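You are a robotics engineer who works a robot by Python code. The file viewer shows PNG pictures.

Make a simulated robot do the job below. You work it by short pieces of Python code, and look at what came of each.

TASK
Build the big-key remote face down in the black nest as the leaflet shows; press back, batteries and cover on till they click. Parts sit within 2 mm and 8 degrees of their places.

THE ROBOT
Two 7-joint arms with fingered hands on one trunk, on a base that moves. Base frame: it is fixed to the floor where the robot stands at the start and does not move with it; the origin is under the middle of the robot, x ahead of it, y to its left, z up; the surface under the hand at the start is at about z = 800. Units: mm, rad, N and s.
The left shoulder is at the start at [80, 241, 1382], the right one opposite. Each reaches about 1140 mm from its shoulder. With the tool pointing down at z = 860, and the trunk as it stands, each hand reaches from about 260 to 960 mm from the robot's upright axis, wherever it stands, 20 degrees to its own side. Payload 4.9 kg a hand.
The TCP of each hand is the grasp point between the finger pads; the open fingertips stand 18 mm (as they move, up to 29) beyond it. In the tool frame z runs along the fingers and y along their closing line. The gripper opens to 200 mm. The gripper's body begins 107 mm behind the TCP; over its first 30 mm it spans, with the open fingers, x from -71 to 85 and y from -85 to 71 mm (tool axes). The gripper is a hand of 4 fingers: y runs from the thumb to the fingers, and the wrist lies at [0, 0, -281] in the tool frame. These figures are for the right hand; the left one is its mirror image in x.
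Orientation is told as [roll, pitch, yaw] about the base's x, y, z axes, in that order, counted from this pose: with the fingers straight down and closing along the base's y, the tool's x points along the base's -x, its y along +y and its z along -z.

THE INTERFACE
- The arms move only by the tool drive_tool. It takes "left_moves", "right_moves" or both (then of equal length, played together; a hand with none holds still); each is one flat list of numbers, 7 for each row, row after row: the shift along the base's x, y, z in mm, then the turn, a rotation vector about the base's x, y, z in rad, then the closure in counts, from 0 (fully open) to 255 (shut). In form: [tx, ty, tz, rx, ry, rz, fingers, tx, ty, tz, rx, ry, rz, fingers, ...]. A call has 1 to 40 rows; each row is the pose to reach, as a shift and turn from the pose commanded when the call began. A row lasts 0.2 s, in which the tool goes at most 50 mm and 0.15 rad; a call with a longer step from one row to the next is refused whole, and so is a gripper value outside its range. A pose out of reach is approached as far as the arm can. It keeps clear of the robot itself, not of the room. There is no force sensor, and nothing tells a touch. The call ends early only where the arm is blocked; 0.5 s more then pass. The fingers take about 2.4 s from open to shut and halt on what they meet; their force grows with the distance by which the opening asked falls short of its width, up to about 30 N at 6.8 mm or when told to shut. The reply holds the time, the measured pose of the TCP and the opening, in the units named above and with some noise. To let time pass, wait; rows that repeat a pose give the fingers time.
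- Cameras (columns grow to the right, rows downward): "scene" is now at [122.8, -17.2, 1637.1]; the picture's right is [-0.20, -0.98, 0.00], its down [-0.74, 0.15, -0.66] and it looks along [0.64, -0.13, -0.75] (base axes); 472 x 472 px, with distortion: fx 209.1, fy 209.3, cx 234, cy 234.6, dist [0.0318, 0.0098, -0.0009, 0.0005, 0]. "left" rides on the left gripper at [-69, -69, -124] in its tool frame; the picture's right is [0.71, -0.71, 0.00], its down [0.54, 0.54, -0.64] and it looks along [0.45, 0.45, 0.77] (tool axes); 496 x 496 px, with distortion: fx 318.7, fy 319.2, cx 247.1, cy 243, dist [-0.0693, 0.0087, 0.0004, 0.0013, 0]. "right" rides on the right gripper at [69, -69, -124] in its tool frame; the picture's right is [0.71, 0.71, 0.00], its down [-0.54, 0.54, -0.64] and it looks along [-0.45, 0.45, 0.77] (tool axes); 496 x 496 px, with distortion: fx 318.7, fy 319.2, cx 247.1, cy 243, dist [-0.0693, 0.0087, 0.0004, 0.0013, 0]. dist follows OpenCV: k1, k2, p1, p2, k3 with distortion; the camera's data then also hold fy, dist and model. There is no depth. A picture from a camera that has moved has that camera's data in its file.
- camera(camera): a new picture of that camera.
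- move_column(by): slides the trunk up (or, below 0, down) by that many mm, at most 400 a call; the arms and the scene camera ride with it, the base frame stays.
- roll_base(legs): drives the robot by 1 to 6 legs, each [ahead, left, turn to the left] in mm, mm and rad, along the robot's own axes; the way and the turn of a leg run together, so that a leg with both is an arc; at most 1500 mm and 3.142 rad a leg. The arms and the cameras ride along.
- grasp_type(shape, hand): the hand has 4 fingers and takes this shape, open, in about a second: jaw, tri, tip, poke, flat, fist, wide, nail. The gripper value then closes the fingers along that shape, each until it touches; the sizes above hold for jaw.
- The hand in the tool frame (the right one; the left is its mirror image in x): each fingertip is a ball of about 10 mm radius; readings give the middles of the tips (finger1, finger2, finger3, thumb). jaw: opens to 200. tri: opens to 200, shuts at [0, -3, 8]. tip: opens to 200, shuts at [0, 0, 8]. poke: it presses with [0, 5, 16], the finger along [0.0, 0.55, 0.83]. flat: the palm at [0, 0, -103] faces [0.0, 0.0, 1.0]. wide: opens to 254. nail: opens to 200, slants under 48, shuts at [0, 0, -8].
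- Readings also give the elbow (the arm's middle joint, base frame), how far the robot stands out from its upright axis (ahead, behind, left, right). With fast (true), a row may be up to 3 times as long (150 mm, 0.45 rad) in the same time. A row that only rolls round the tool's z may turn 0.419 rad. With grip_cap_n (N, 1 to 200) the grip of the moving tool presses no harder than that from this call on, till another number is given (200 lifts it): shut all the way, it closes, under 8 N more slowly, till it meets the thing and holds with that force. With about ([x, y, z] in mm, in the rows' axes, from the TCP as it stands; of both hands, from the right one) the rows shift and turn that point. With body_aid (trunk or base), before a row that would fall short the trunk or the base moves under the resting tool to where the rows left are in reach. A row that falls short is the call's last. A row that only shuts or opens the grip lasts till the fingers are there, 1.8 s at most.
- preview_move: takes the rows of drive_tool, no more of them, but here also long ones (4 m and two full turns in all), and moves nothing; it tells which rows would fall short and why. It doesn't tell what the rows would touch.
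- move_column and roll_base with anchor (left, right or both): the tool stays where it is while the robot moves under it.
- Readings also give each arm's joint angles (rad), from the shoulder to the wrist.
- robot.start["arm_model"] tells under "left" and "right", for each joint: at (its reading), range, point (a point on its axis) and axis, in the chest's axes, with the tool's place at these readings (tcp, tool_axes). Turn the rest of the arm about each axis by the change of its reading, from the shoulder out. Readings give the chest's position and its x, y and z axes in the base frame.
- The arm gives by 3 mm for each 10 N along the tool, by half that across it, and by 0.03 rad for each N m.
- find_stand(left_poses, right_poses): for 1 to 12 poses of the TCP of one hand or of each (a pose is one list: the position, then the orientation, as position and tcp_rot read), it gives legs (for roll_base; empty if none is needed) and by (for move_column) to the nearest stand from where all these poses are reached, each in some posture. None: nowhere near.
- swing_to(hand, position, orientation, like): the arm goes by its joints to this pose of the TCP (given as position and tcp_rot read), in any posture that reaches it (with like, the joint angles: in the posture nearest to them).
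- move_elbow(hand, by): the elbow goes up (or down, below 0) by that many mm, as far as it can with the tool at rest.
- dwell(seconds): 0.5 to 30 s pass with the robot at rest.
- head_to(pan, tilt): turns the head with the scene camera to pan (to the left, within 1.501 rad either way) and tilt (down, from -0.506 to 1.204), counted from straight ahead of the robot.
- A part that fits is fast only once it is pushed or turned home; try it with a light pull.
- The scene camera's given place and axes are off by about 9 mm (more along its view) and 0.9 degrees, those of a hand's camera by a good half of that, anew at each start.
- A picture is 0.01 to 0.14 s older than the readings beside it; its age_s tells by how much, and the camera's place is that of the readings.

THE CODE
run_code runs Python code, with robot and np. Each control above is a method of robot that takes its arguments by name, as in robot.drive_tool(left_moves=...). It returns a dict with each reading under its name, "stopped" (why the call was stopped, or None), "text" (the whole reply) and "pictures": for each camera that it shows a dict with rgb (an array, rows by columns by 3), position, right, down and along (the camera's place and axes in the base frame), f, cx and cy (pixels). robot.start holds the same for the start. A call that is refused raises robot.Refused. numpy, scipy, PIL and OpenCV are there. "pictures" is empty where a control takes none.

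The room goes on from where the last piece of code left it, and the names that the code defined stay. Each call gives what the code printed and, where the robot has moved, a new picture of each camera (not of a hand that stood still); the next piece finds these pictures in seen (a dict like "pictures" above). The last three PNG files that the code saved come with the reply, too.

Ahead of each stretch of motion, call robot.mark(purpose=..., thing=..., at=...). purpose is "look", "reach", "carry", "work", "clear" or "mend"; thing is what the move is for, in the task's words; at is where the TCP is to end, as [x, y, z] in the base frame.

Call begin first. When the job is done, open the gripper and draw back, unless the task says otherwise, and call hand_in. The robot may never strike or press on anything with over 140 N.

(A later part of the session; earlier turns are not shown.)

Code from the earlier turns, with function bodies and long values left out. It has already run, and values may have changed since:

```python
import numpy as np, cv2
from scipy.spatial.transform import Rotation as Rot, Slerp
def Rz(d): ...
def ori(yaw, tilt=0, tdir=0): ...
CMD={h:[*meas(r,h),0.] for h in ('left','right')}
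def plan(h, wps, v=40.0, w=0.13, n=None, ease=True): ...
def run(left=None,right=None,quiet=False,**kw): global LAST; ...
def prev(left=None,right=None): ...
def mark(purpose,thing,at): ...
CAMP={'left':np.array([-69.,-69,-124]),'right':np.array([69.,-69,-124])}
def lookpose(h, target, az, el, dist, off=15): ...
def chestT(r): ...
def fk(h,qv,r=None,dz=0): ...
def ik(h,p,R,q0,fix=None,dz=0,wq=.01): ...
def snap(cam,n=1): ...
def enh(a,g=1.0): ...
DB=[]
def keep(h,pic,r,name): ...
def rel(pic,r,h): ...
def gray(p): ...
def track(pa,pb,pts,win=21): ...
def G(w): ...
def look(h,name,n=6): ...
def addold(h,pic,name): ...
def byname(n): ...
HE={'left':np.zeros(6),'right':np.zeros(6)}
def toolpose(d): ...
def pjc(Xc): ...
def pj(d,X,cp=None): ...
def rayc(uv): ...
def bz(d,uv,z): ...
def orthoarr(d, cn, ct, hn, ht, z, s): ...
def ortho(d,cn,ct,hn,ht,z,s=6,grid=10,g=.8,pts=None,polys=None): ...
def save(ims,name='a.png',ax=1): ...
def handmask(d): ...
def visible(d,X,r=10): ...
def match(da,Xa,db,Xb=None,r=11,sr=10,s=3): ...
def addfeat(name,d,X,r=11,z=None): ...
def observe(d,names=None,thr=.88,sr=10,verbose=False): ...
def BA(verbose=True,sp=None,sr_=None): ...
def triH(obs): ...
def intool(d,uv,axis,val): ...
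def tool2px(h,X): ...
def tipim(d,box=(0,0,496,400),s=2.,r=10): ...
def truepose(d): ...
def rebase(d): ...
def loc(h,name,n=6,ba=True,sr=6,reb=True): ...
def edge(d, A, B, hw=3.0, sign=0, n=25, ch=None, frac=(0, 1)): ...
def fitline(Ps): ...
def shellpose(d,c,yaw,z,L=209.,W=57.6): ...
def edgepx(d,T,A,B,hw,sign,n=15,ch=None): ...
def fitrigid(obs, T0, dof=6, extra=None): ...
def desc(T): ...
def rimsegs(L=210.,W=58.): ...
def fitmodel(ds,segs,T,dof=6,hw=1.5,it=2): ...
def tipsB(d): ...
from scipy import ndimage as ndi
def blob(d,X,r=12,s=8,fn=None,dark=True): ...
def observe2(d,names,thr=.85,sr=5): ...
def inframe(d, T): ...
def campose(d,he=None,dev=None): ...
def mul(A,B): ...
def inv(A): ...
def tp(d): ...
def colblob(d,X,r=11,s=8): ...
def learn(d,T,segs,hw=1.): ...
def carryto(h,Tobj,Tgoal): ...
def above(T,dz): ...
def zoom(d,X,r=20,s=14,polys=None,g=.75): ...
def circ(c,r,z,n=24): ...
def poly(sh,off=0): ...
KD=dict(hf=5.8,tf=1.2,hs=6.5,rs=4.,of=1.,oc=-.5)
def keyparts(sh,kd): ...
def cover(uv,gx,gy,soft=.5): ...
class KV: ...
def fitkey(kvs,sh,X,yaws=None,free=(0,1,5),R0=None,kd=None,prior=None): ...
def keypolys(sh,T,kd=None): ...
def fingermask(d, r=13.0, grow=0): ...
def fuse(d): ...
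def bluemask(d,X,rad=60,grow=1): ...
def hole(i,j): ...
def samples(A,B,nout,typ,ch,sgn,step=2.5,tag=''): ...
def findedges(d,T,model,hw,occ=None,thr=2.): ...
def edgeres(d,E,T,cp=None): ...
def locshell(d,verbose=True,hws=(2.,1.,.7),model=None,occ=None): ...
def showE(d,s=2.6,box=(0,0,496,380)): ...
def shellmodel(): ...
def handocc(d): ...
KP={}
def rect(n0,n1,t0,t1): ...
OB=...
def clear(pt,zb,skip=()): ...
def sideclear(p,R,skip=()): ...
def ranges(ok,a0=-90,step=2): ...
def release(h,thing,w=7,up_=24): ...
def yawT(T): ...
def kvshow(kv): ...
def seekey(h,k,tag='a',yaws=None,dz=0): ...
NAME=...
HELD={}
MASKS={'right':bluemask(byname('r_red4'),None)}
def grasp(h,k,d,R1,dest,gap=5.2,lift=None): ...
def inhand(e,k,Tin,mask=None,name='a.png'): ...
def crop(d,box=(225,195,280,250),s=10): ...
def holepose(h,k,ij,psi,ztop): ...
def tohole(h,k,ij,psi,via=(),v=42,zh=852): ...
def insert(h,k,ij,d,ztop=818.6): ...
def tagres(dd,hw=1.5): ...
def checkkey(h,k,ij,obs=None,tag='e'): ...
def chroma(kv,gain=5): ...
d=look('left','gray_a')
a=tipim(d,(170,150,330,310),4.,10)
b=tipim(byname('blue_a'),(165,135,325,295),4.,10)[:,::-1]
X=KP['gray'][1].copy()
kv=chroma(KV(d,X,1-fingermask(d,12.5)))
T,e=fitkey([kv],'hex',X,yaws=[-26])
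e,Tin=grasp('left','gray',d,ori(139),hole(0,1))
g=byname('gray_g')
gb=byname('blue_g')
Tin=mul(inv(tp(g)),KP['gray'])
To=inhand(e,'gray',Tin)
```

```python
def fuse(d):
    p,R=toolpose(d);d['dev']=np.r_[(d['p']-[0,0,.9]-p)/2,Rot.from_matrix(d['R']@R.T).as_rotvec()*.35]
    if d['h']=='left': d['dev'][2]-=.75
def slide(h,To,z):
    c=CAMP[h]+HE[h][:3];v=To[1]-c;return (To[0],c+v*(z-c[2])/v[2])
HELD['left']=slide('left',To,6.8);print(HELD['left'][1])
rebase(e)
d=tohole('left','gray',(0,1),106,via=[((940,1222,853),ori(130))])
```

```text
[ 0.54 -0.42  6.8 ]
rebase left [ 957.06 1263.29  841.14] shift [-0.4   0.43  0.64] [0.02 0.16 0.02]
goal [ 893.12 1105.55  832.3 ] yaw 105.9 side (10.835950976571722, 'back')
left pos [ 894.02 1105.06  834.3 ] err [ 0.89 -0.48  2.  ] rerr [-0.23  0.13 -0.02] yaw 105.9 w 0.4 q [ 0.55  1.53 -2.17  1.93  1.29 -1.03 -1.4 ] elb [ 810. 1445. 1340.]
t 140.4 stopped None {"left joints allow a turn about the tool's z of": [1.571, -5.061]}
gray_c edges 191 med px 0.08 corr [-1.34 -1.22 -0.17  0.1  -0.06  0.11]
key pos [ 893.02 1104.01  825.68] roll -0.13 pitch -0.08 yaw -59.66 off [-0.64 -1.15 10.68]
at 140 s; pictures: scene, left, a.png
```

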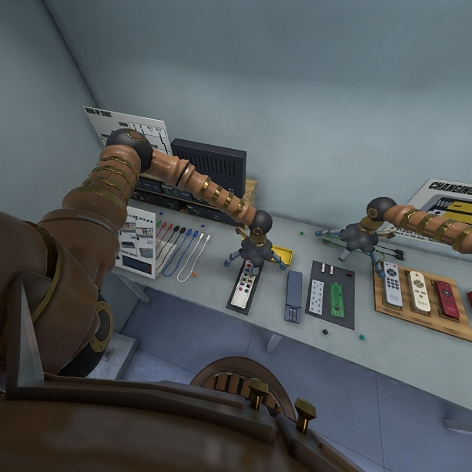

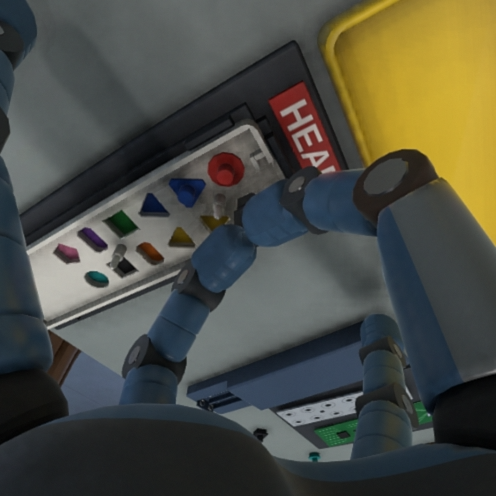

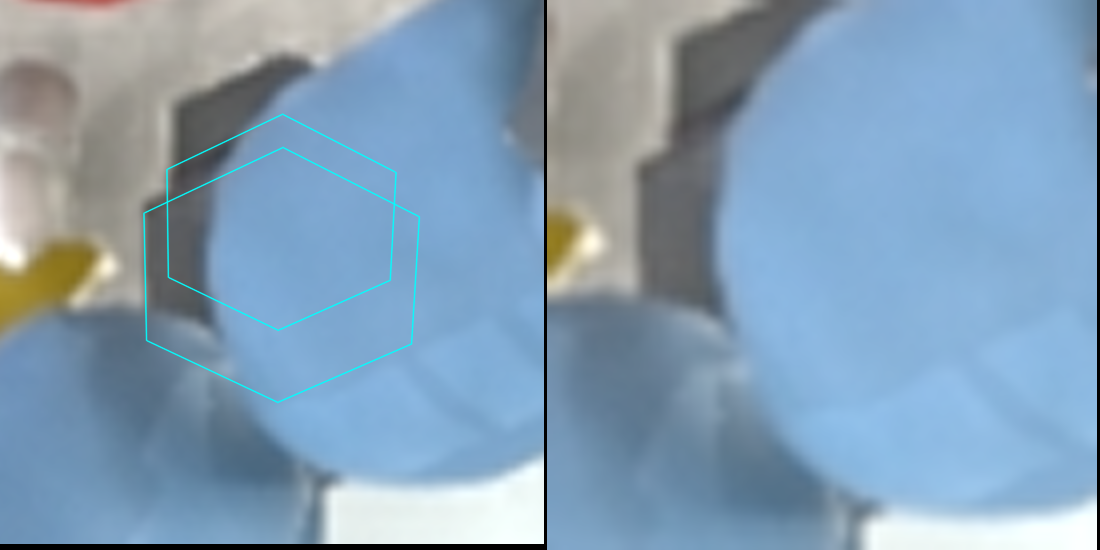

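```python
e=insert('left','gray',(0,1),d,ztop=818.6)
```

```text
rebase left [ 892.5  1104.42  832.48] shift [-0.63 -1.13  0.18] [-0.13  0.07  0.09]
left pos [ 894.44 1105.03  826.6 ] err [ 1.32 -0.52  1.34] rerr [-0.2   0.25  0.03] yaw 106.0 w 0.4 q [ 0.55  1.52 -2.18  1.92  1.29 -1.02 -1.41] elb [ 814. 1445. 1334.]
t 141.8 stopped None {"left joints allow a turn about the tool's z of": [1.571, -5.236]}
gray_d edges 180 med px 0.09 corr [-1.04 -0.05  0.07  0.08 -0.06  0.01]
key pos [ 893.83 1104.71  818.44] roll -0.15 pitch -0.13 yaw -59.66 off [ 0.18 -0.44  3.44] [[-121.0, 0.5, 3.0], [0.4, 9.9, -7.3], [120.7, -0.1, 4.3], [0.2, -10.5, -6.1]]
at 142 s; pictures: scene, left, a.png
```

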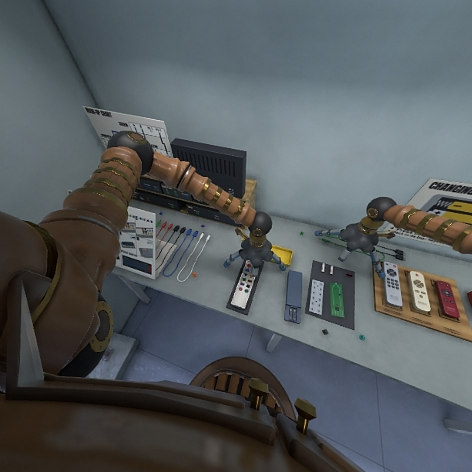

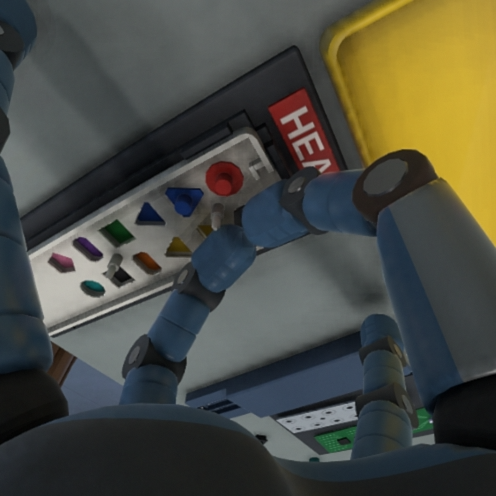

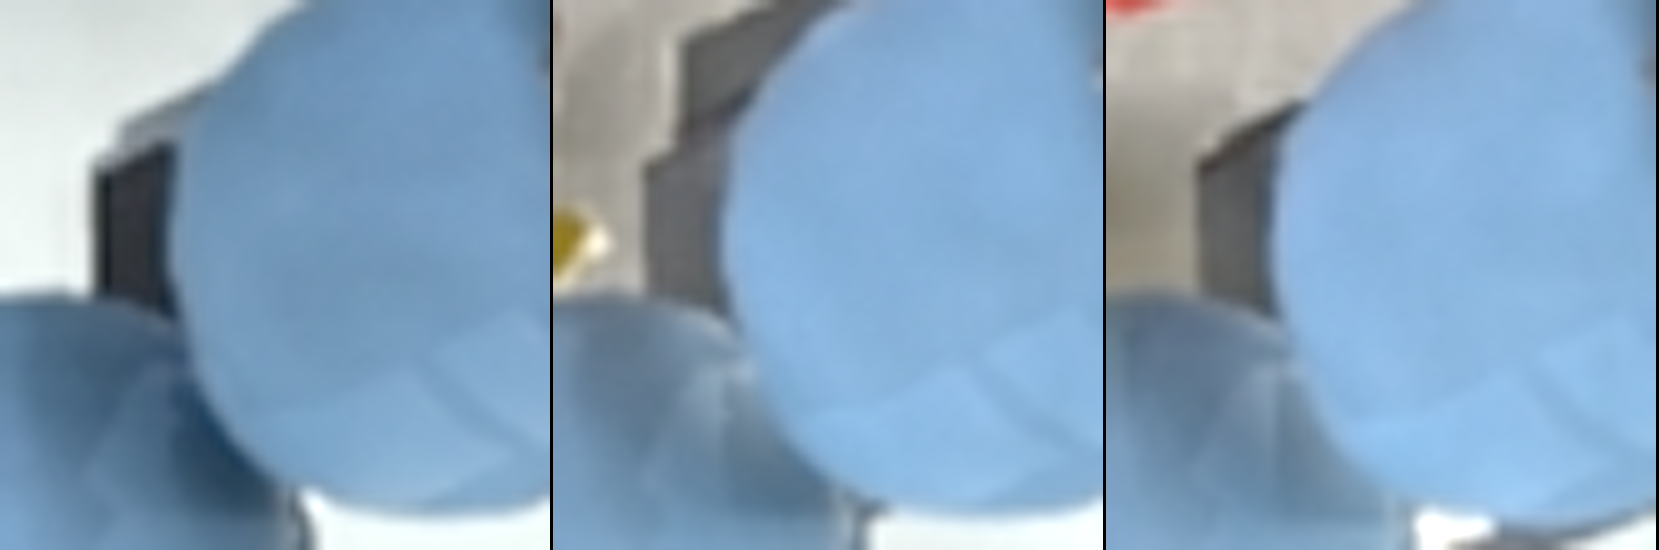

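```python
release('left','grey key');d=checkkey('left','gray',(0,1));rebase(d)
```

```text
gray_e edges 214 med px 0.08 corr [-0.96 -0.54 -0.08  0.08 -0.06  0.07]
rebase left [ 893.64 1105.4   849.69] shift [ 0.51 -0.14  0.43] [-0.17  0.02  0.1 ]
at 144 s; pictures: scene, left, a.png
```

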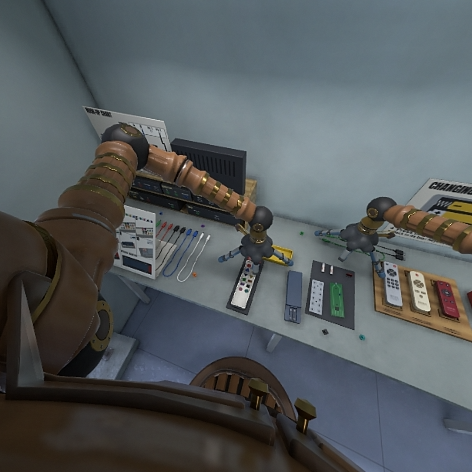

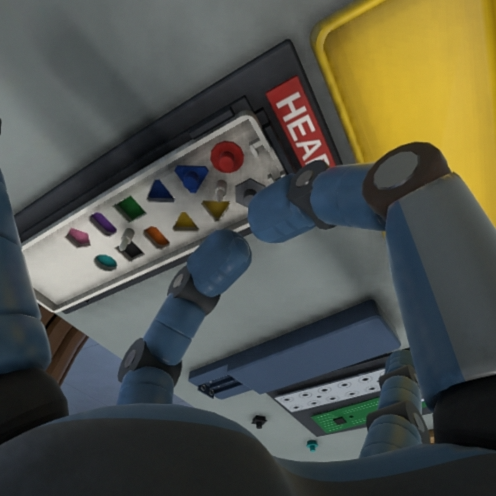

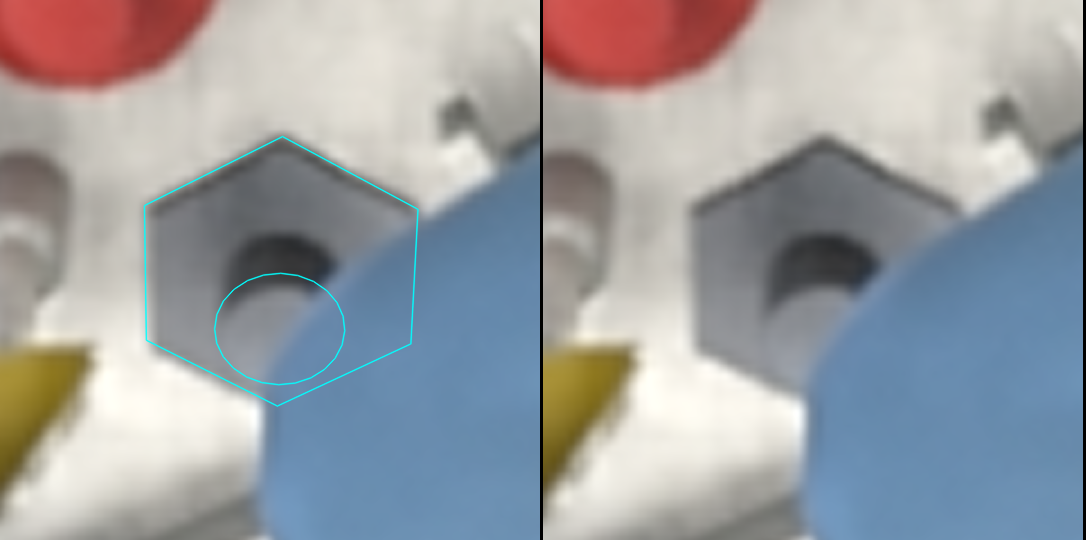

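```python
big=lambda d,s=2:cv2.resize(enh(d['rgb'],.6).astype(np.uint8),None,fx=s,fy=s,interpolation=cv2.INTER_CUBIC)
print([x['name'] for x in DB])
a=byname('l_blue_d');b=byname('l_n4');c=byname('r_hi')
save([big(a,1.6),big(c,1.6)],'a.png')
r=look('right','r_wait');fuse(r);save([big(r,1.6),big(byname('l_p1'),1.6)],'b.png')
```

```text
['r_hi', 'r_shell_hi', 'l_hi', 'r_shell', 'l_wait', 'r_start', 'r_p1', 'r_p2', 'l_p1', 'l_p2', 'r_sh2', 'r_sh3', 'r_sh4', 'r_sh5', 'r_sh6', 'r_sh7', 'r_sh8', 'r_sh9', 'r_sh10', 'r_sh11', 'r_sh12', 'r_sh13', 'r_sh14', 'r_sh15', 'r_sh16', 'r_sh17', 'r_sh18', 'r_n1', 'l_n1', 'r_n2', 'l_n2', 'r_n3', 'r_red1', 'l_n4', 'r_red2', 'r_red3', 'r_red4', 'l_red4', 'r_red5', 'l_red5', 'r_red6', 'l_red6', 'r_red7', 'l_red7', 'blue_a', 'blue_g', 'blue_b', 'blue_c', 'blue_d', 'l_blue_d', 'blue_e', 'blue_oe', 'gray_a', 'gray_g', 'gray_b', 'gray_c', 'gray_d', 'gray_e']
at 144 s; pictures: a.png, b.png
```

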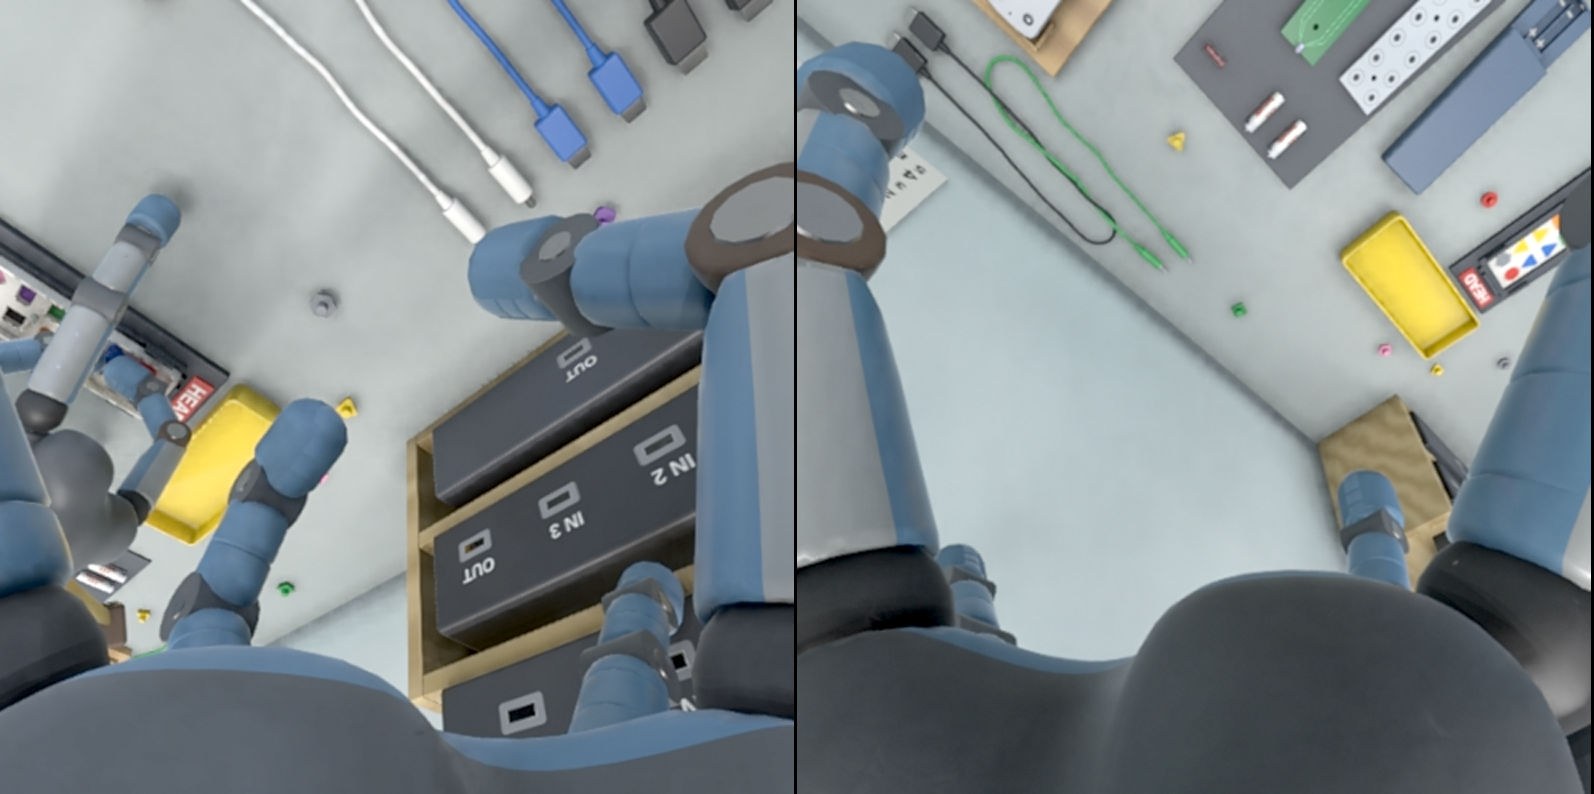

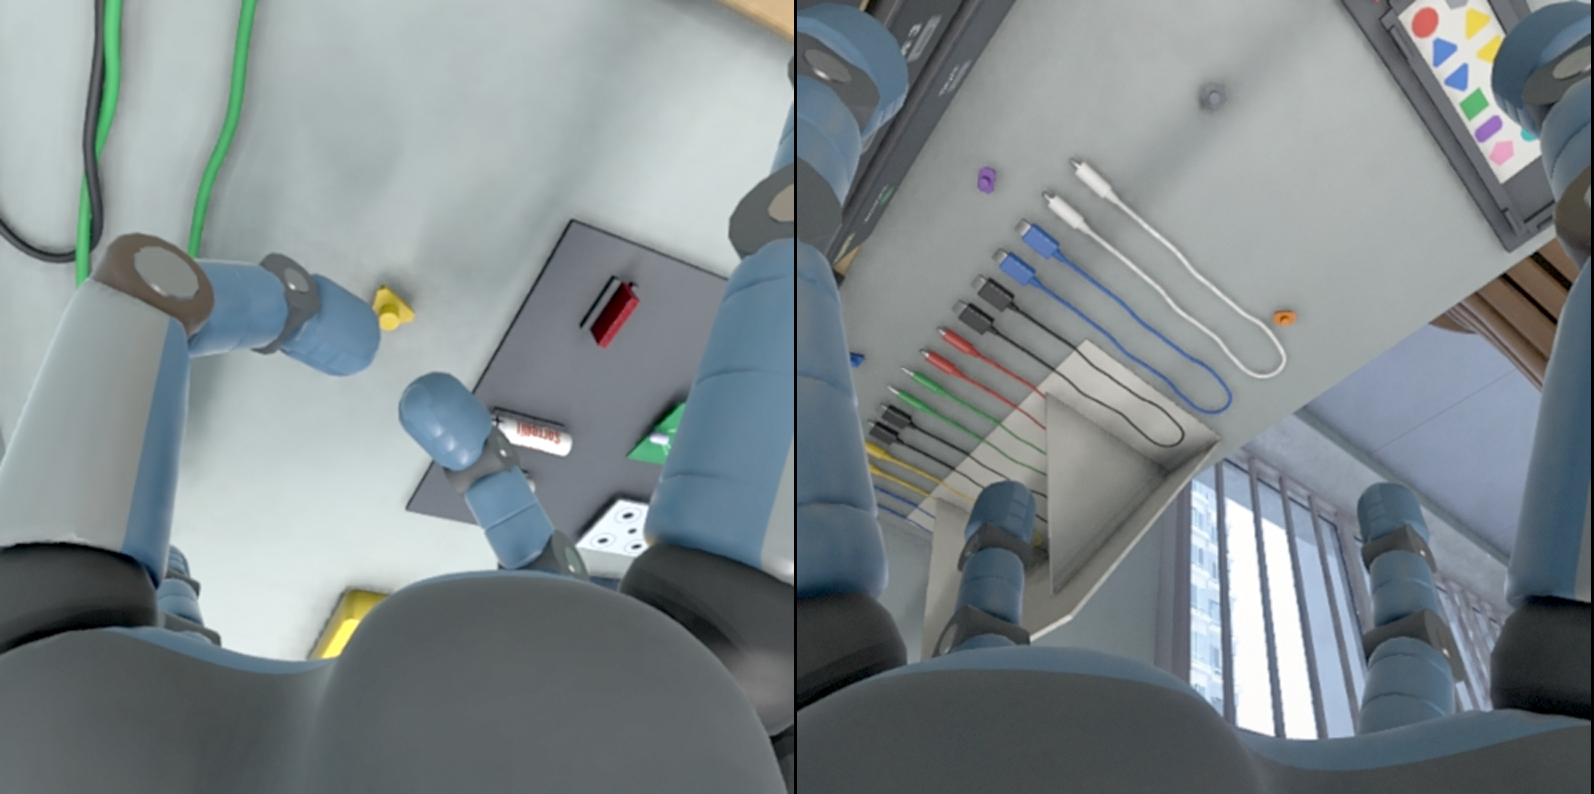

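```python
a=byname('l_blue_d');c=byname('r_hi');p1=byname('l_p1');p2=byname('l_p2')
print(campose(a)[0],campose(c)[0],campose(p1)[0],campose(p2)[0])
print('corner',bz(a,np.array([408,441.])/1.6,799.5),bz(a,np.array([560,333.])/1.6,799.5),bz(c,np.array([1398-797,396.])/1.6,799.5))
def vline(d,n,t,z0=799.5,z1=1005): return np.array([[n,t,z] for z in np.linspace(z0,z1,20)])
def ov(d,lines,s=1.8):
    im=np.ascontiguousarray(big(d,s));c,Rr=campose(d)
    for L in lines:
        L=np.array(L,float)
        if len(L)==2: L=np.linspace(L[0],L[1],40)
        Xc=(L-c)@Rr;ok=(Xc[:,2]>10)&(np.abs(Xc[:,:2]/Xc[:,2:]).max(1)<1.1)
        if ok.sum()>1: cv2.polylines(im,[np.round(((pjc(Xc[ok])+.5)*s-.5)*16).astype(np.int32)],False,(255,0,255),1,16,4)
    return im
Ls=[vline(a,1095,1206)]+[[(1095,1206,z),(1095,1900,z)] for z in (799.5,868,936,1005)]+[[(1095,1206,799.5),(1255,1206,799.5)]]
save([ov(a,Ls),ov(c,Ls)],'a.png');save([ov(p1,Ls),ov(p2,Ls)],'b.png')
```

```text
[ 872.54 1425.46 1113.28] [ 974.57  663.56 1354.45] [1014.32 1224.06 1213.34] [1014.96 1224.75 1343.46]
corner [1096.89 1207.28  799.5 ] [1096.92 1363.32  799.5 ] [1095.79 1212.66  799.5 ]
at 144 s; pictures: a.png, b.png
```

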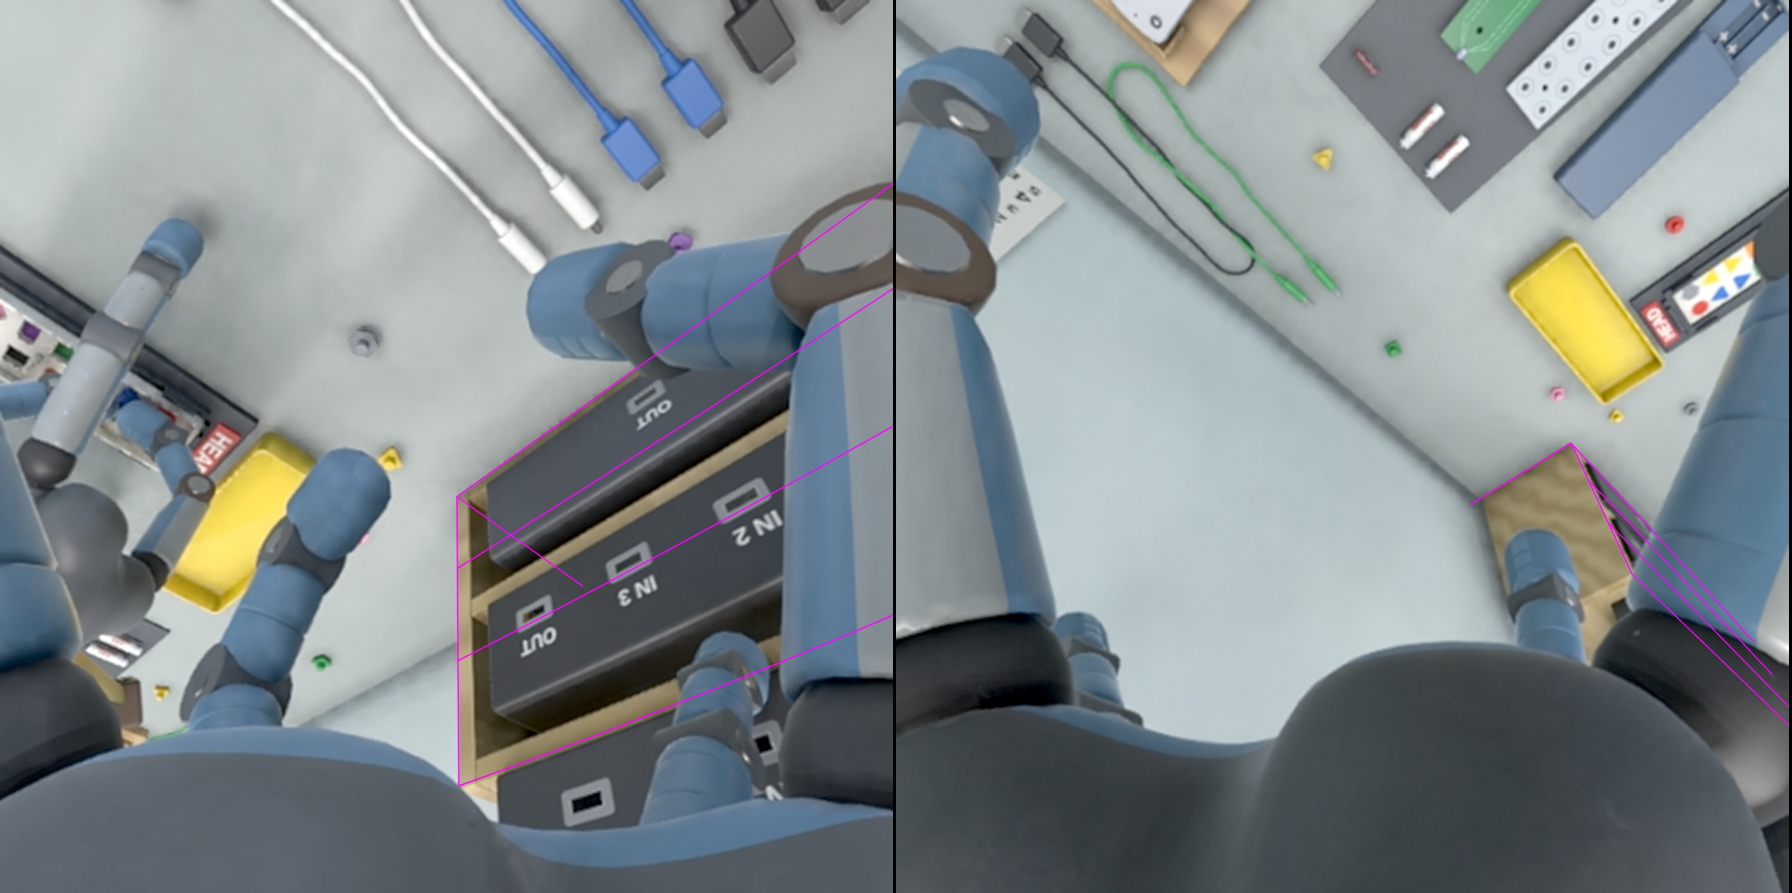

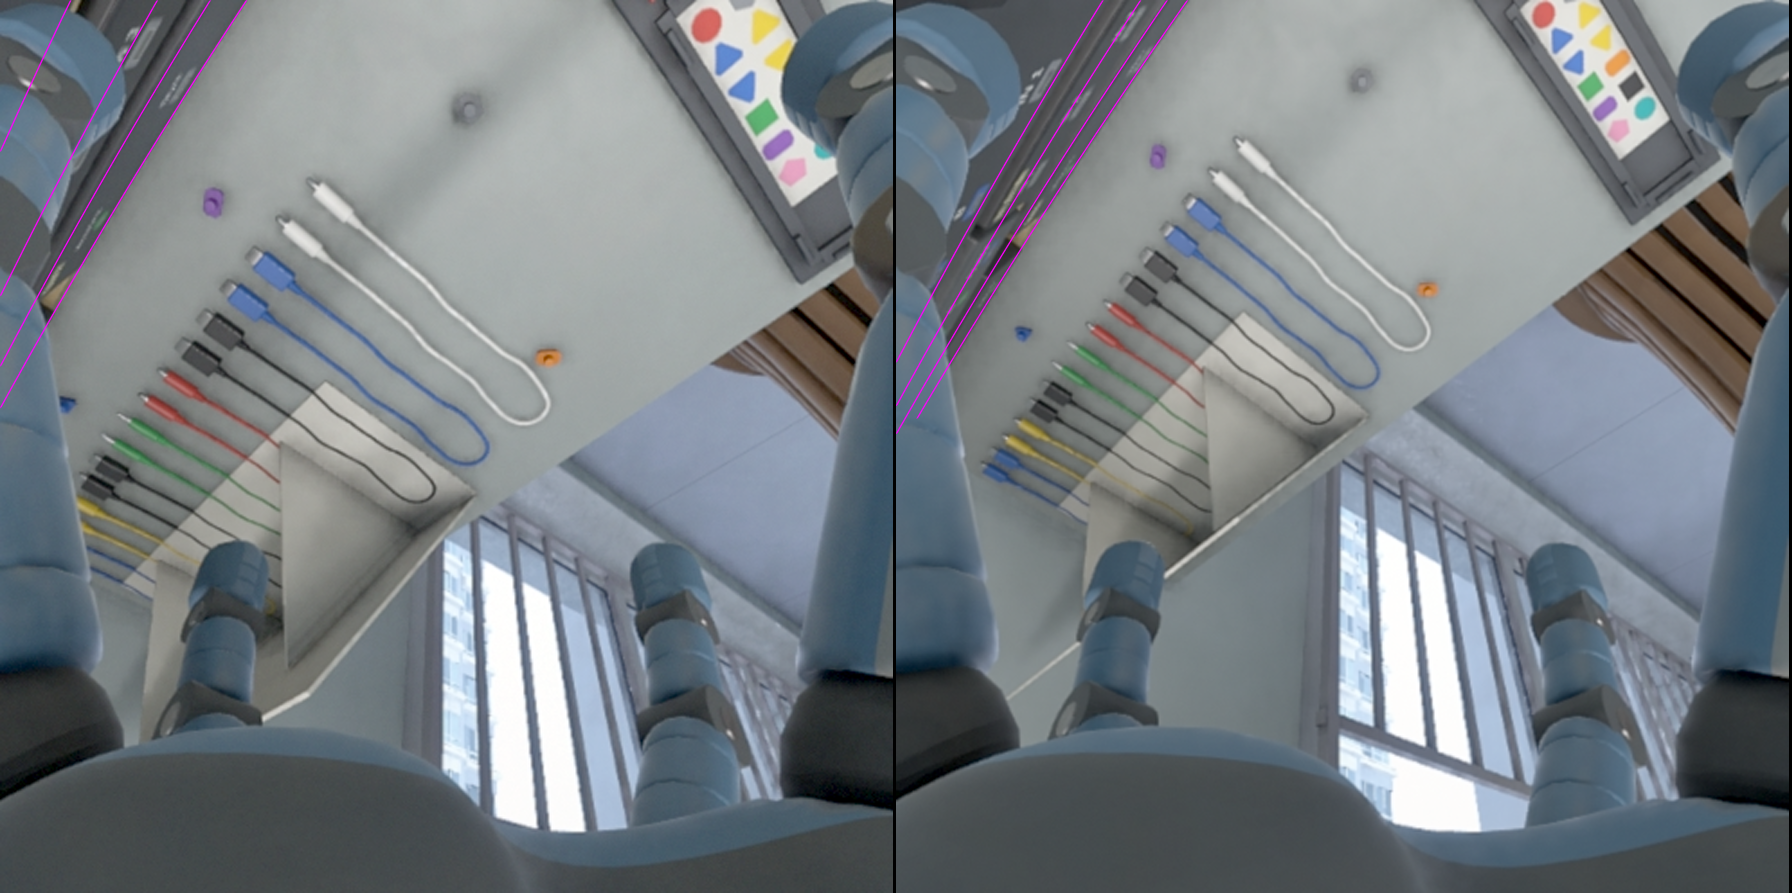

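```python
ga=byname('gray_a');gb=byname('gray_b');ge=byname('gray_e')
for dd,uv,uv2 in ((ga,(826/2,317/2),(630/2,338/2)),(gb,(385,175),(296,185)),(ge,(399,165),(304,180))):
    print(dd['w'],dd['tips'][3],[intool(dd,uv,0,x) for x in (-10,-13)],intool(dd,uv2,0,-11))
# outer outline of the knuckle
print([intool(ga,np.array(u)/2,0,0) for u in ((880,263),(935,310),(925,290))])
print([intool(gb,np.array(u),0,0) for u in ((410,150),(437,175),(430,158))])
r=byname('r_wait')
print([intool(r,np.array(u)/1.6,0,0) for u in ((130,234),(95,262),(108,240))])
```

```text
18.1 [ -0.2 -18.9  -7.9] [array([-10.  , -71.59, -45.39]), array([-13.  , -71.29, -49.59])] [-11.   -45.28 -16.27]
0.4 [  0.2 -10.5  -6.1] [array([-10.  , -63.55, -44.05]), array([-13.  , -63.68, -48.32])] [-11.   -36.11 -16.71]
6.5 [ -0.2 -13.   -7.3] [array([-10.  , -67.94, -44.06]), array([-13.  , -67.83, -48.34])] [-11.   -39.84 -17.62]
[array([  0.  , -83.39, -28.04]), array([  0.  , -83.09, -44.71]), array([  0.  , -84.27, -39.92])]
[array([  0.  , -73.66, -26.57]), array([  0.  , -74.27, -44.54]), array([  0.  , -76.09, -36.23])]
[array([  0.  , -80.36, -27.42]), array([  0.  , -81.34, -42.6 ]), array([  0.  , -82.56, -34.05])]
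at 144 s; pictures: none, as the robot has not moved
```

```python
def spheres(h,w=18,shut=False):
    S=[];rr=w/2+10;kn=63.5+(rr-10.5)*.9 if rr<35 else 85+(rr-35)*.3
    def seg(a,b,ra,rb,n=5):
        for s in np.linspace(0,1,n): S.append(np.r_[np.array(a,float)*(1-s)+np.array(b,float)*s,ra*(1-s)+rb*s])
    for sg in (1,-1):
        seg((0,sg*rr,-8),(0,sg*(rr+26),-16.5),10,12.5);seg((0,sg*(rr+26),-16.5),(0,sg*kn,-45),12.5,14);seg((0,sg*kn,-45),(0,sg*52,-108),14,16,6)
        for tx,tz in (((146,-13),) if not shut else ((146,-13),(121,3.5))):
            seg((sg*tx,0,tz),(sg*(tx*.55+25),0,-62 if tx>130 else -55),11,15,6);seg((sg*(tx*.55+25),0,-62),(sg*52,0,-108),15,16,6)
        for z in (-130,-140): S+= [np.array([sg*42,0,z,28.]),np.array([0,sg*42,z,28.])]
    S.append(np.array([0,0,-135,50.]));seg((0,0,-170),(0,0,-281),38,38)
    c=CAMP[h];seg(c+[0,0,-5],(c[0]*.35,c[1]*.35,-190),22,14)
    return np.array(S)
BOX={'shelf':((1095,1206,790),(1260,1900,1005)),'tv':((1093,1228,1005),(1260,1560,1075)),'card':((1093,1540,1005),(1260,1900,1250)),'leaf':((712,1494,790),(868,1910,1062)),'leafbase':((712,1494,790),(895,1910,806)),'wall':((1255,0,790),(1400,2000,2000)),
     'tray':((951,957,790),(1036,1163,822)),'posts':((810,1114,790),(886,1121,832)),'remotes':((915,345,790),(1115,606,832))}
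def bdist(X,b):
    lo,hi=np.array(b[0],float),np.array(b[1],float);q_=np.maximum(lo-X,X-hi);return np.linalg.norm(np.maximum(q_,0),axis=-1)+np.minimum(q_.max(-1),0)
def hclear(h,path,skip=(),shut=False):
    out={}
    for i,(p,R,g) in enumerate(path):
        S=spheres(h,200*(1-g/255),shut or g>253);X=S[:,:3]@R.T+p
        for k,b in BOX.items():
            if k in skip: continue
            dd=(bdist(X,b)-S[:,3]).min()
            if dd<out.get(k,(60,))[0]: out[k]=(round(float(dd),1),i)
    return out
KP['yel2']=(Rz(2.4),KP['yel2'][1]);X=KP['yel2'][1]
pl=plan('left',[((925,1135,862),ori(118),G(10)),((1005,1192,858),ori(141),G(16)),((X[0],X[1],838),ori(143),G(16))],v=42)
print(len(pl),hclear('left',pl));print(hclear('left',[(np.array([X[0],X[1],811]),ori(143),G(18))]),sideclear([X[0],X[1],811],ori(143),('k_yel2',)));prev(left=pl)
```

```text
8 {'tray': (20.2, 7), 'posts': (20.5, 0), 'shelf': (8.6, 7), 'tv': (18.3, 7)}
{'shelf': (8.0, 0), 'tv': (29.5, 0), 'tray': (-5.5, 0)} (52.005542214626665, 'k_pink')
left every row is in reach
left fingertips at the last pose, as now bent (base frame): [[1531.0, 403.0, 850.0], [1549.0, 259.0, 847.0], [1595.0, 120.0, 852.0], [1576.0, 265.0, 846.0]]
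at 144 s; pictures: scene
```

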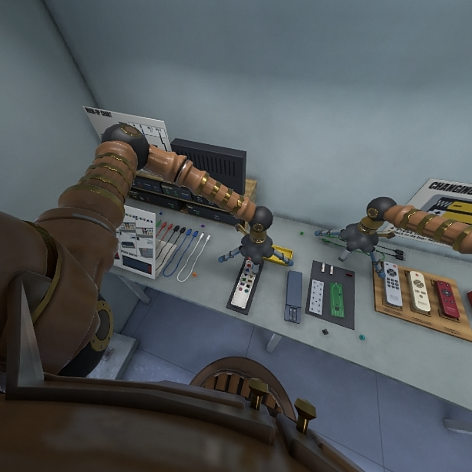

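```python
gc=byname('gray_c')
Lt=[[(951,1163,822),(1036,1163,822)],[(951,1163,799.5),(1036,1163,799.5)],[(1036,1163,822),(1036,957,822)],[(951,1163,822),(951,957,822)]]
x=ov(ga,Lt,4)[1000:1500,850:1500];y=ov(a,Lt,4)[900:1400,300:950];save([x,y],'a.png')
Xk=[]
for dd in (ga,gb):
    Xy=KP['yel2'][1];kv=KV(dd,Xy,np.ones((496,496)));T_,e_=fitkey([kv],'tri',Xy,yaws=[2]);print(desc(T_),e_);Xk.append(T_)
for w in (8,12):
  for psi in (128,131,134,137,140,246,250,254):
    print(w,psi,hclear('left',[(np.array([X[0],X[1],811]),ori(psi),G(w))]))
```

```text
pos [1031.26 1203.46  806.  ] roll 0.00 pitch 0.00 yaw 3.02 9.951967473712124
pos [1031.51 1203.12  806.  ] roll 0.00 pitch 0.00 yaw 2.83 8.691878903931013
8 128 {'shelf': (-1.7, 0), 'tv': (29.5, 0), 'tray': (4.1, 0)}
8 131 {'shelf': (0.6, 0), 'tv': (29.5, 0), 'tray': (2.6, 0)}
8 134 {'shelf': (2.9, 0), 'tv': (29.5, 0), 'tray': (1.1, 0)}
8 137 {'shelf': (5.4, 0), 'tv': (29.5, 0), 'tray': (-0.2, 0)}
8 140 {'shelf': (8.0, 0), 'tv': (29.5, 0), 'tray': (-1.4, 0)}
8 246 {'shelf': (-5.5, 0), 'tv': (29.5, 0), 'tray': (-9.0, 0)}
8 250 {'shelf': (2.6, 0), 'tv': (29.5, 0), 'tray': (-9.0, 0)}
8 254 {'shelf': (0.4, 0), 'tv': (29.5, 0), 'tray': (-9.0, 0)}
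12 128 {'shelf': (-3.1, 0), 'tv': (29.5, 0), 'tray': (2.9, 0)}
12 131 {'shelf': (-0.8, 0), 'tv': (29.5, 0), 'tray': (1.4, 0)}
12 134 {'shelf': (1.6, 0), 'tv': (29.5, 0), 'tray': (-0.1, 0)}
12 137 {'shelf': (4.2, 0), 'tv': (29.5, 0), 'tray': (-1.5, 0)}
12 140 {'shelf': (6.9, 0), 'tv': (29.5, 0), 'tray': (-2.7, 0)}
12 246 {'shelf': (-5.5, 0), 'tv': (29.5, 0), 'tray': (-9.0, 0)}
12 250 {'shelf': (2.6, 0), 'tv': (29.5, 0), 'tray': (-9.0, 0)}
12 254 {'shelf': (0.4, 0), 'tv': (29.5, 0), 'tray': (-9.0, 0)}
at 144 s; pictures: a.png
```

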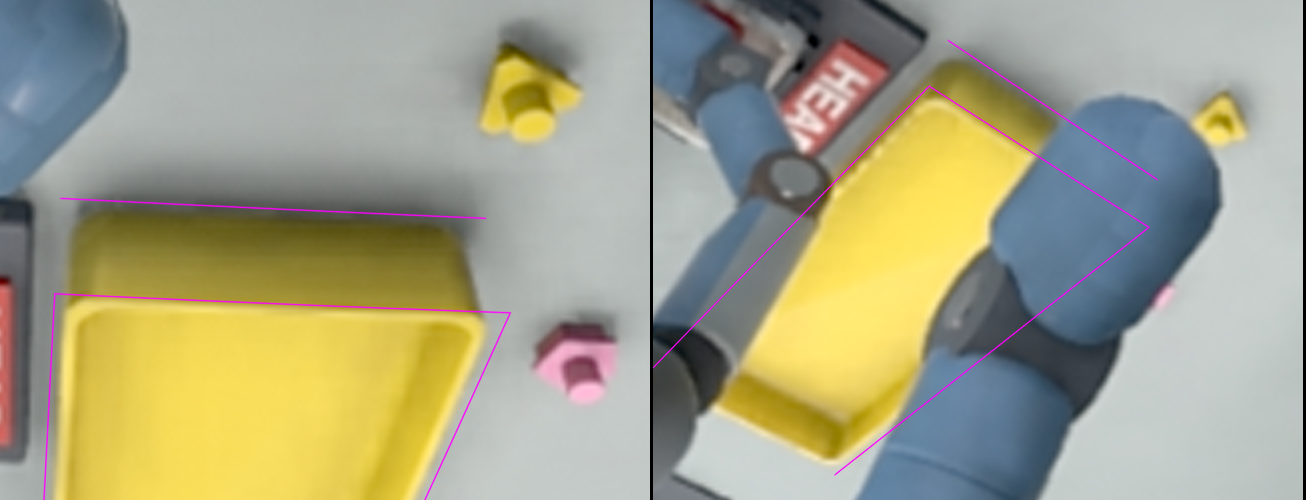

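```python
def grasp(h,k,d,R1,dest,gap=5.2,lift=None,w=18):
    rebase(d);T=KP[k];p0=CMD[h][0].copy();R0=CMD[h][1];pg=T[1]-R1@[0,0,gap]-[0,0,.7]
    sl=Slerp([0,1],Rot.from_matrix(np.array([R0,R1])));ax=-R1[:,2];D=(p0-pg)@ax
    path=[]
    for s,u in ((.78,.5),(.52,.9),(.28,1),(.11,1),(.02,1),(0,1)):
        lat=(p0-pg)-ax*D;path.append((pg+ax*D*s+lat*(1-u),sl(u).as_matrix(),G(w)))
    path+=[(pg,R1,G(0))]*2
    run(**{h:path},grip_cap_n=5,quiet=True);g=look(h,k+'_g',2);fuse(g);OB.pop('k_'+k,None)
    mark('carry',NAME[k],dest)
    r=run(**{h:[(pg+np.array(v,float),R1,G(0)) for v in (lift or [(0,0,4),(0,0,11),(0,0,19),(0,0,26),(0,0,30)])]});print(r[h+'_fingertips'])
    e=look(h,k+'_b');fuse(e)
    Tin=mul(inv(tp(g)),T);print('expected in hand',Tin[1]);return e,Tin
KP['yel2']=(Rz(2.9),np.array([1031.2,1203.3,806]));X=KP['yel2'][1]
mark('reach','yellow key',X+[0,0,5])
pl=plan('left',[((925,1135,860),ori(116),G(8)),((1003,1190,856),ori(134),G(9)),((X[0]-3,X[1]-1,838),ori(136.5),G(9))],v=42)
print(hclear('left',pl));run(left=pl+pl[-1:],grip_cap_n=10)
d,T=seekey('left','yel2',yaws=[3])
```

```text
{'tray': (21.5, 6), 'posts': (20.4, 0), 'shelf': (6.6, 6), 'tv': (16.9, 6)}
left pos [1029.23 1201.83  838.2 ] err [ 1.03 -0.47  0.2 ] rerr [ 0.12  0.21 -0.23] yaw 136.3 w 6.5 q [ 0.63  1.52 -2.1   1.59  1.5  -1.04 -1.34] elb [ 798. 1478. 1336.]
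t 145.8 stopped None {"left joints allow a turn about the tool's z of": [1.571, -4.363]}
yel2 pos [1031.96 1203.63  806.  ] roll 0.00 pitch 0.00 yaw 3.53 rms 5.8 tool [1029.6  1202.58  837.1 ]
at 146 s; pictures: scene, left, a.png
```

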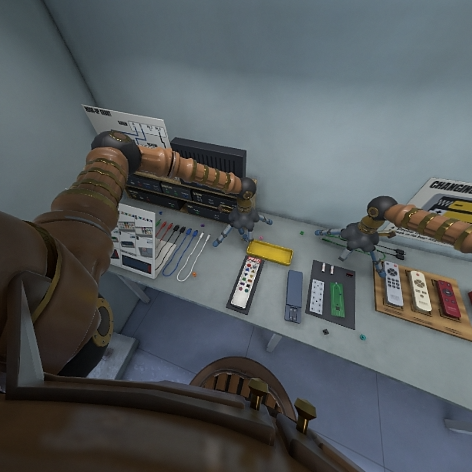

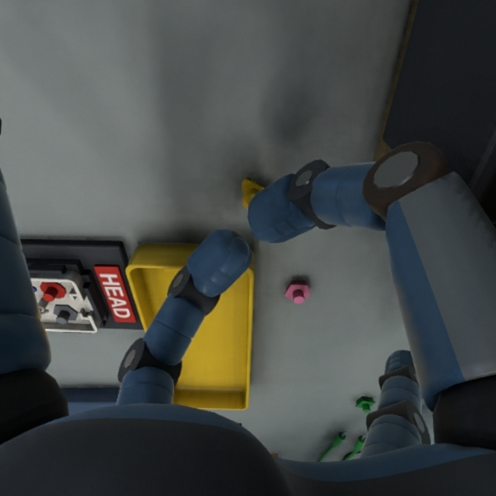

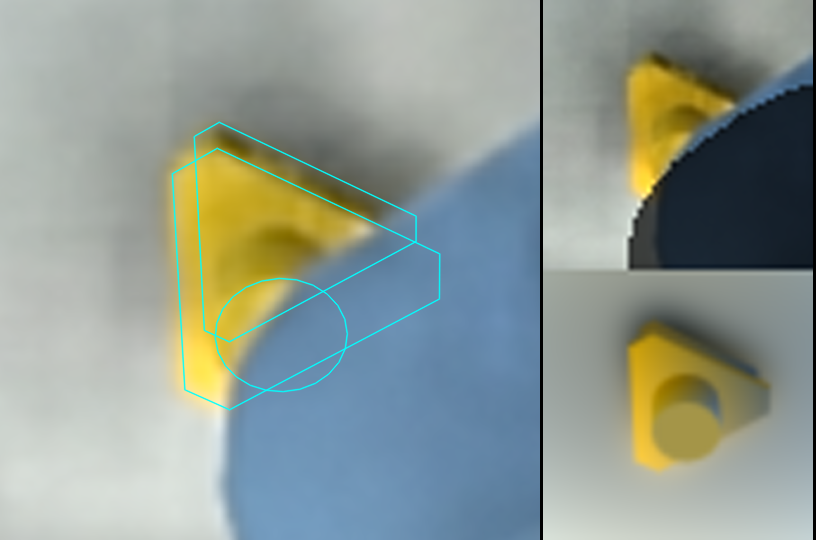

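```python
locshell(d);X=KP['yel2'][1];kv=KV(d,X,1-np.maximum(fingermask(d,12.5),bluemask(d,None)));T,e_=fitkey([kv],'tri',X,yaws=[3]);print(desc(T),e_)
assert np.linalg.norm(T[1]-X)<2;KP['yel2']=T
e,Tin=grasp('left','yel2',d,ori(136.5),hole(1,1),gap=5.5,w=9,lift=[(0,0,4),(-.5,0,11),(-2,0,19),(-5,0,27),(-8,0,33)])
locshell(e);To=inhand(e,'yel2',Tin);g=byname('yel2_g');print(g['p'],toolpose(g)[0],g['cp'])
```

```text
yel2_a edges 70 med px 0.18 corr [-0.17 -0.36  0.15  0.01 -0.02  0.04]
pos [1031.73 1203.39  806.  ] roll 0.00 pitch 0.00 yaw 4.05 4.381312207823264
rebase left [1029.43 1202.22  837.25] shift [ 1.23 -0.08 -0.75] [ 0.16  0.2  -0.19]
left pos [1023.03 1203.94  844.7 ] err [-0.7   0.55  0.9 ] rerr [ 0.17 -0.16 -0.34] yaw 136.2 w 0.2 q [ 0.65  1.53 -2.1   1.63  1.48 -1.05 -1.32] elb [ 790. 1481. 1340.]
t 149.7 stopped None {"left joints allow a turn about the tool's z of": [1.571, -4.363]}
[[-125.2, -0.1, 1.8], [-0.8, 10.5, -7.3], [122.7, 0.1, 2.7], [-0.5, -8.9, -7.5]]
expected in hand [0.85 0.67 5.72]
yel2_b edges 62 med px 0.17 corr [-0.18 -0.74  0.19  0.03 -0.03  0.05]
in hand [1.09 0.66 5.72] turned by -2.3 rms 2.9 tips mid 0.8
[1031.74 1203.66  813.  ] [1031.43 1205.2   812.85] [1031.73 1203.39  810.8 ]
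at 150 s; pictures: scene, left, a.png
```

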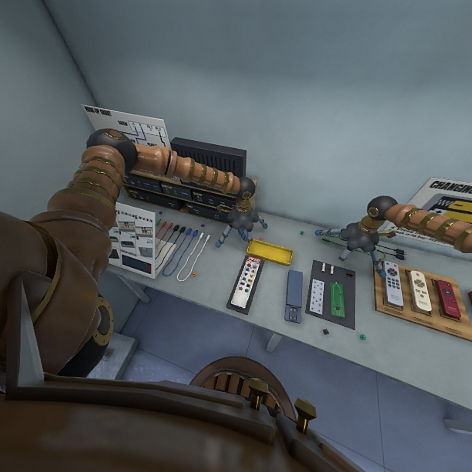

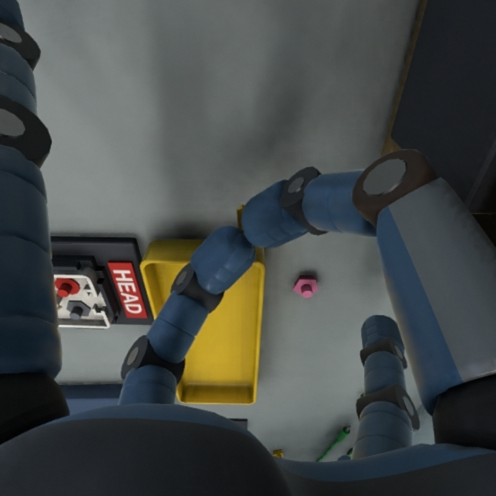

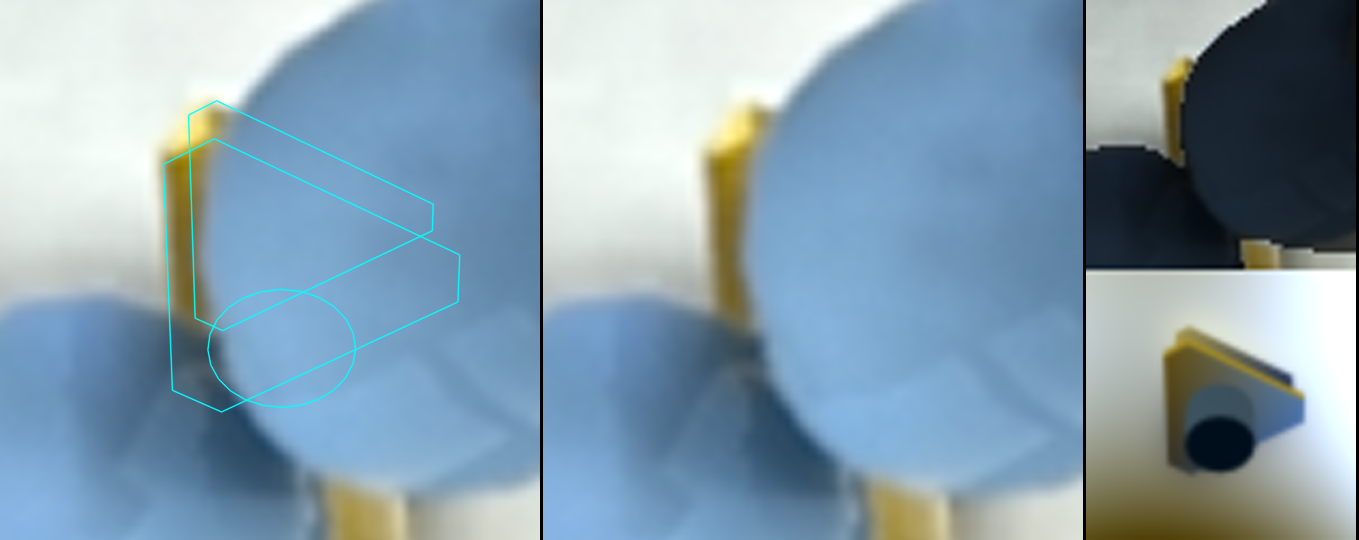

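```python
def edgeangle(e,To,sh,ch=(0,0,1.),mask=None,verbose=True):
    # subpixel fit of visible flange edges; returns list of (side, offset, turn deg)
    Tt=tp(e);Tk=mul(Tt,To);Pp=poly(sh,KD['of']);im=np.asarray(e['rgb'],np.float32)@np.array(ch,np.float32);m=ndi.binary_dilation(MASKS[e['h']] if mask is None else mask,iterations=1);out=[]
    for i in range(len(Pp)):
        a,b=Pp[i],Pp[(i+1)%len(Pp)];L=np.linalg.norm(b-a)
        if L<4: continue
        u=(b-a)/L;nr=np.array([u[1],-u[0]]);nr*=np.sign(nr@(a+b));pts=[];o=np.arange(-1.2,1.21,.05)
        for s_ in np.arange(.9,L-.9,.3):
            Xl=a+u*s_+o[:,None]*nr;uv=pj(e,np.c_[Xl,np.zeros(len(o))]@Tk[0].T+Tk[1]).astype(np.float32)
            if m[np.round(uv[8:,1]).astype(int),np.round(uv[8:,0]).astype(int)].any(): continue
            pr=cv2.remap(im,uv[None,:,0],uv[None,:,1],cv2.INTER_CUBIC)[0];gr=np.abs(np.gradient(pr))[6:];j=gr.argmax();w=np.maximum(gr-gr[j]*.5,0)
            pts.append((s_,o[6:]@w/w.sum()))
        if len(pts)>6:
            pts=np.array(pts);k=np.polyfit(pts[:,0],pts[:,1],1);sg=np.sign(u[0]*nr[1]-u[1]*nr[0])
            out.append((i,np.ptp(pts[:,0]),pts[:,1].mean(),sg*np.degrees(k[0])))
            if verbose: print('side',i,'len %.1f off %.2f turn %.1f'%out[-1][1:],'res %.3f'%np.std(pts[:,1]-np.polyval(k,pts[:,0])))
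    return out
MASKS['left']=bluemask(e,None,grow=1)
edgeangle(e,To,'tri');edgeangle(g,To,'tri');print(yawT(To),yawT(Tin))
save([crop(g,(228,195,258,235),16),crop(e,(228,195,258,235),16)],'a.png')
```

```text
side 2 len 7.2 off -0.02 turn 2.0 res 0.032
side 2 len 7.2 off 0.05 turn -1.6 res 0.137
-45.6402352179492 -47.90136166558574
at 150 s; pictures: a.png
```

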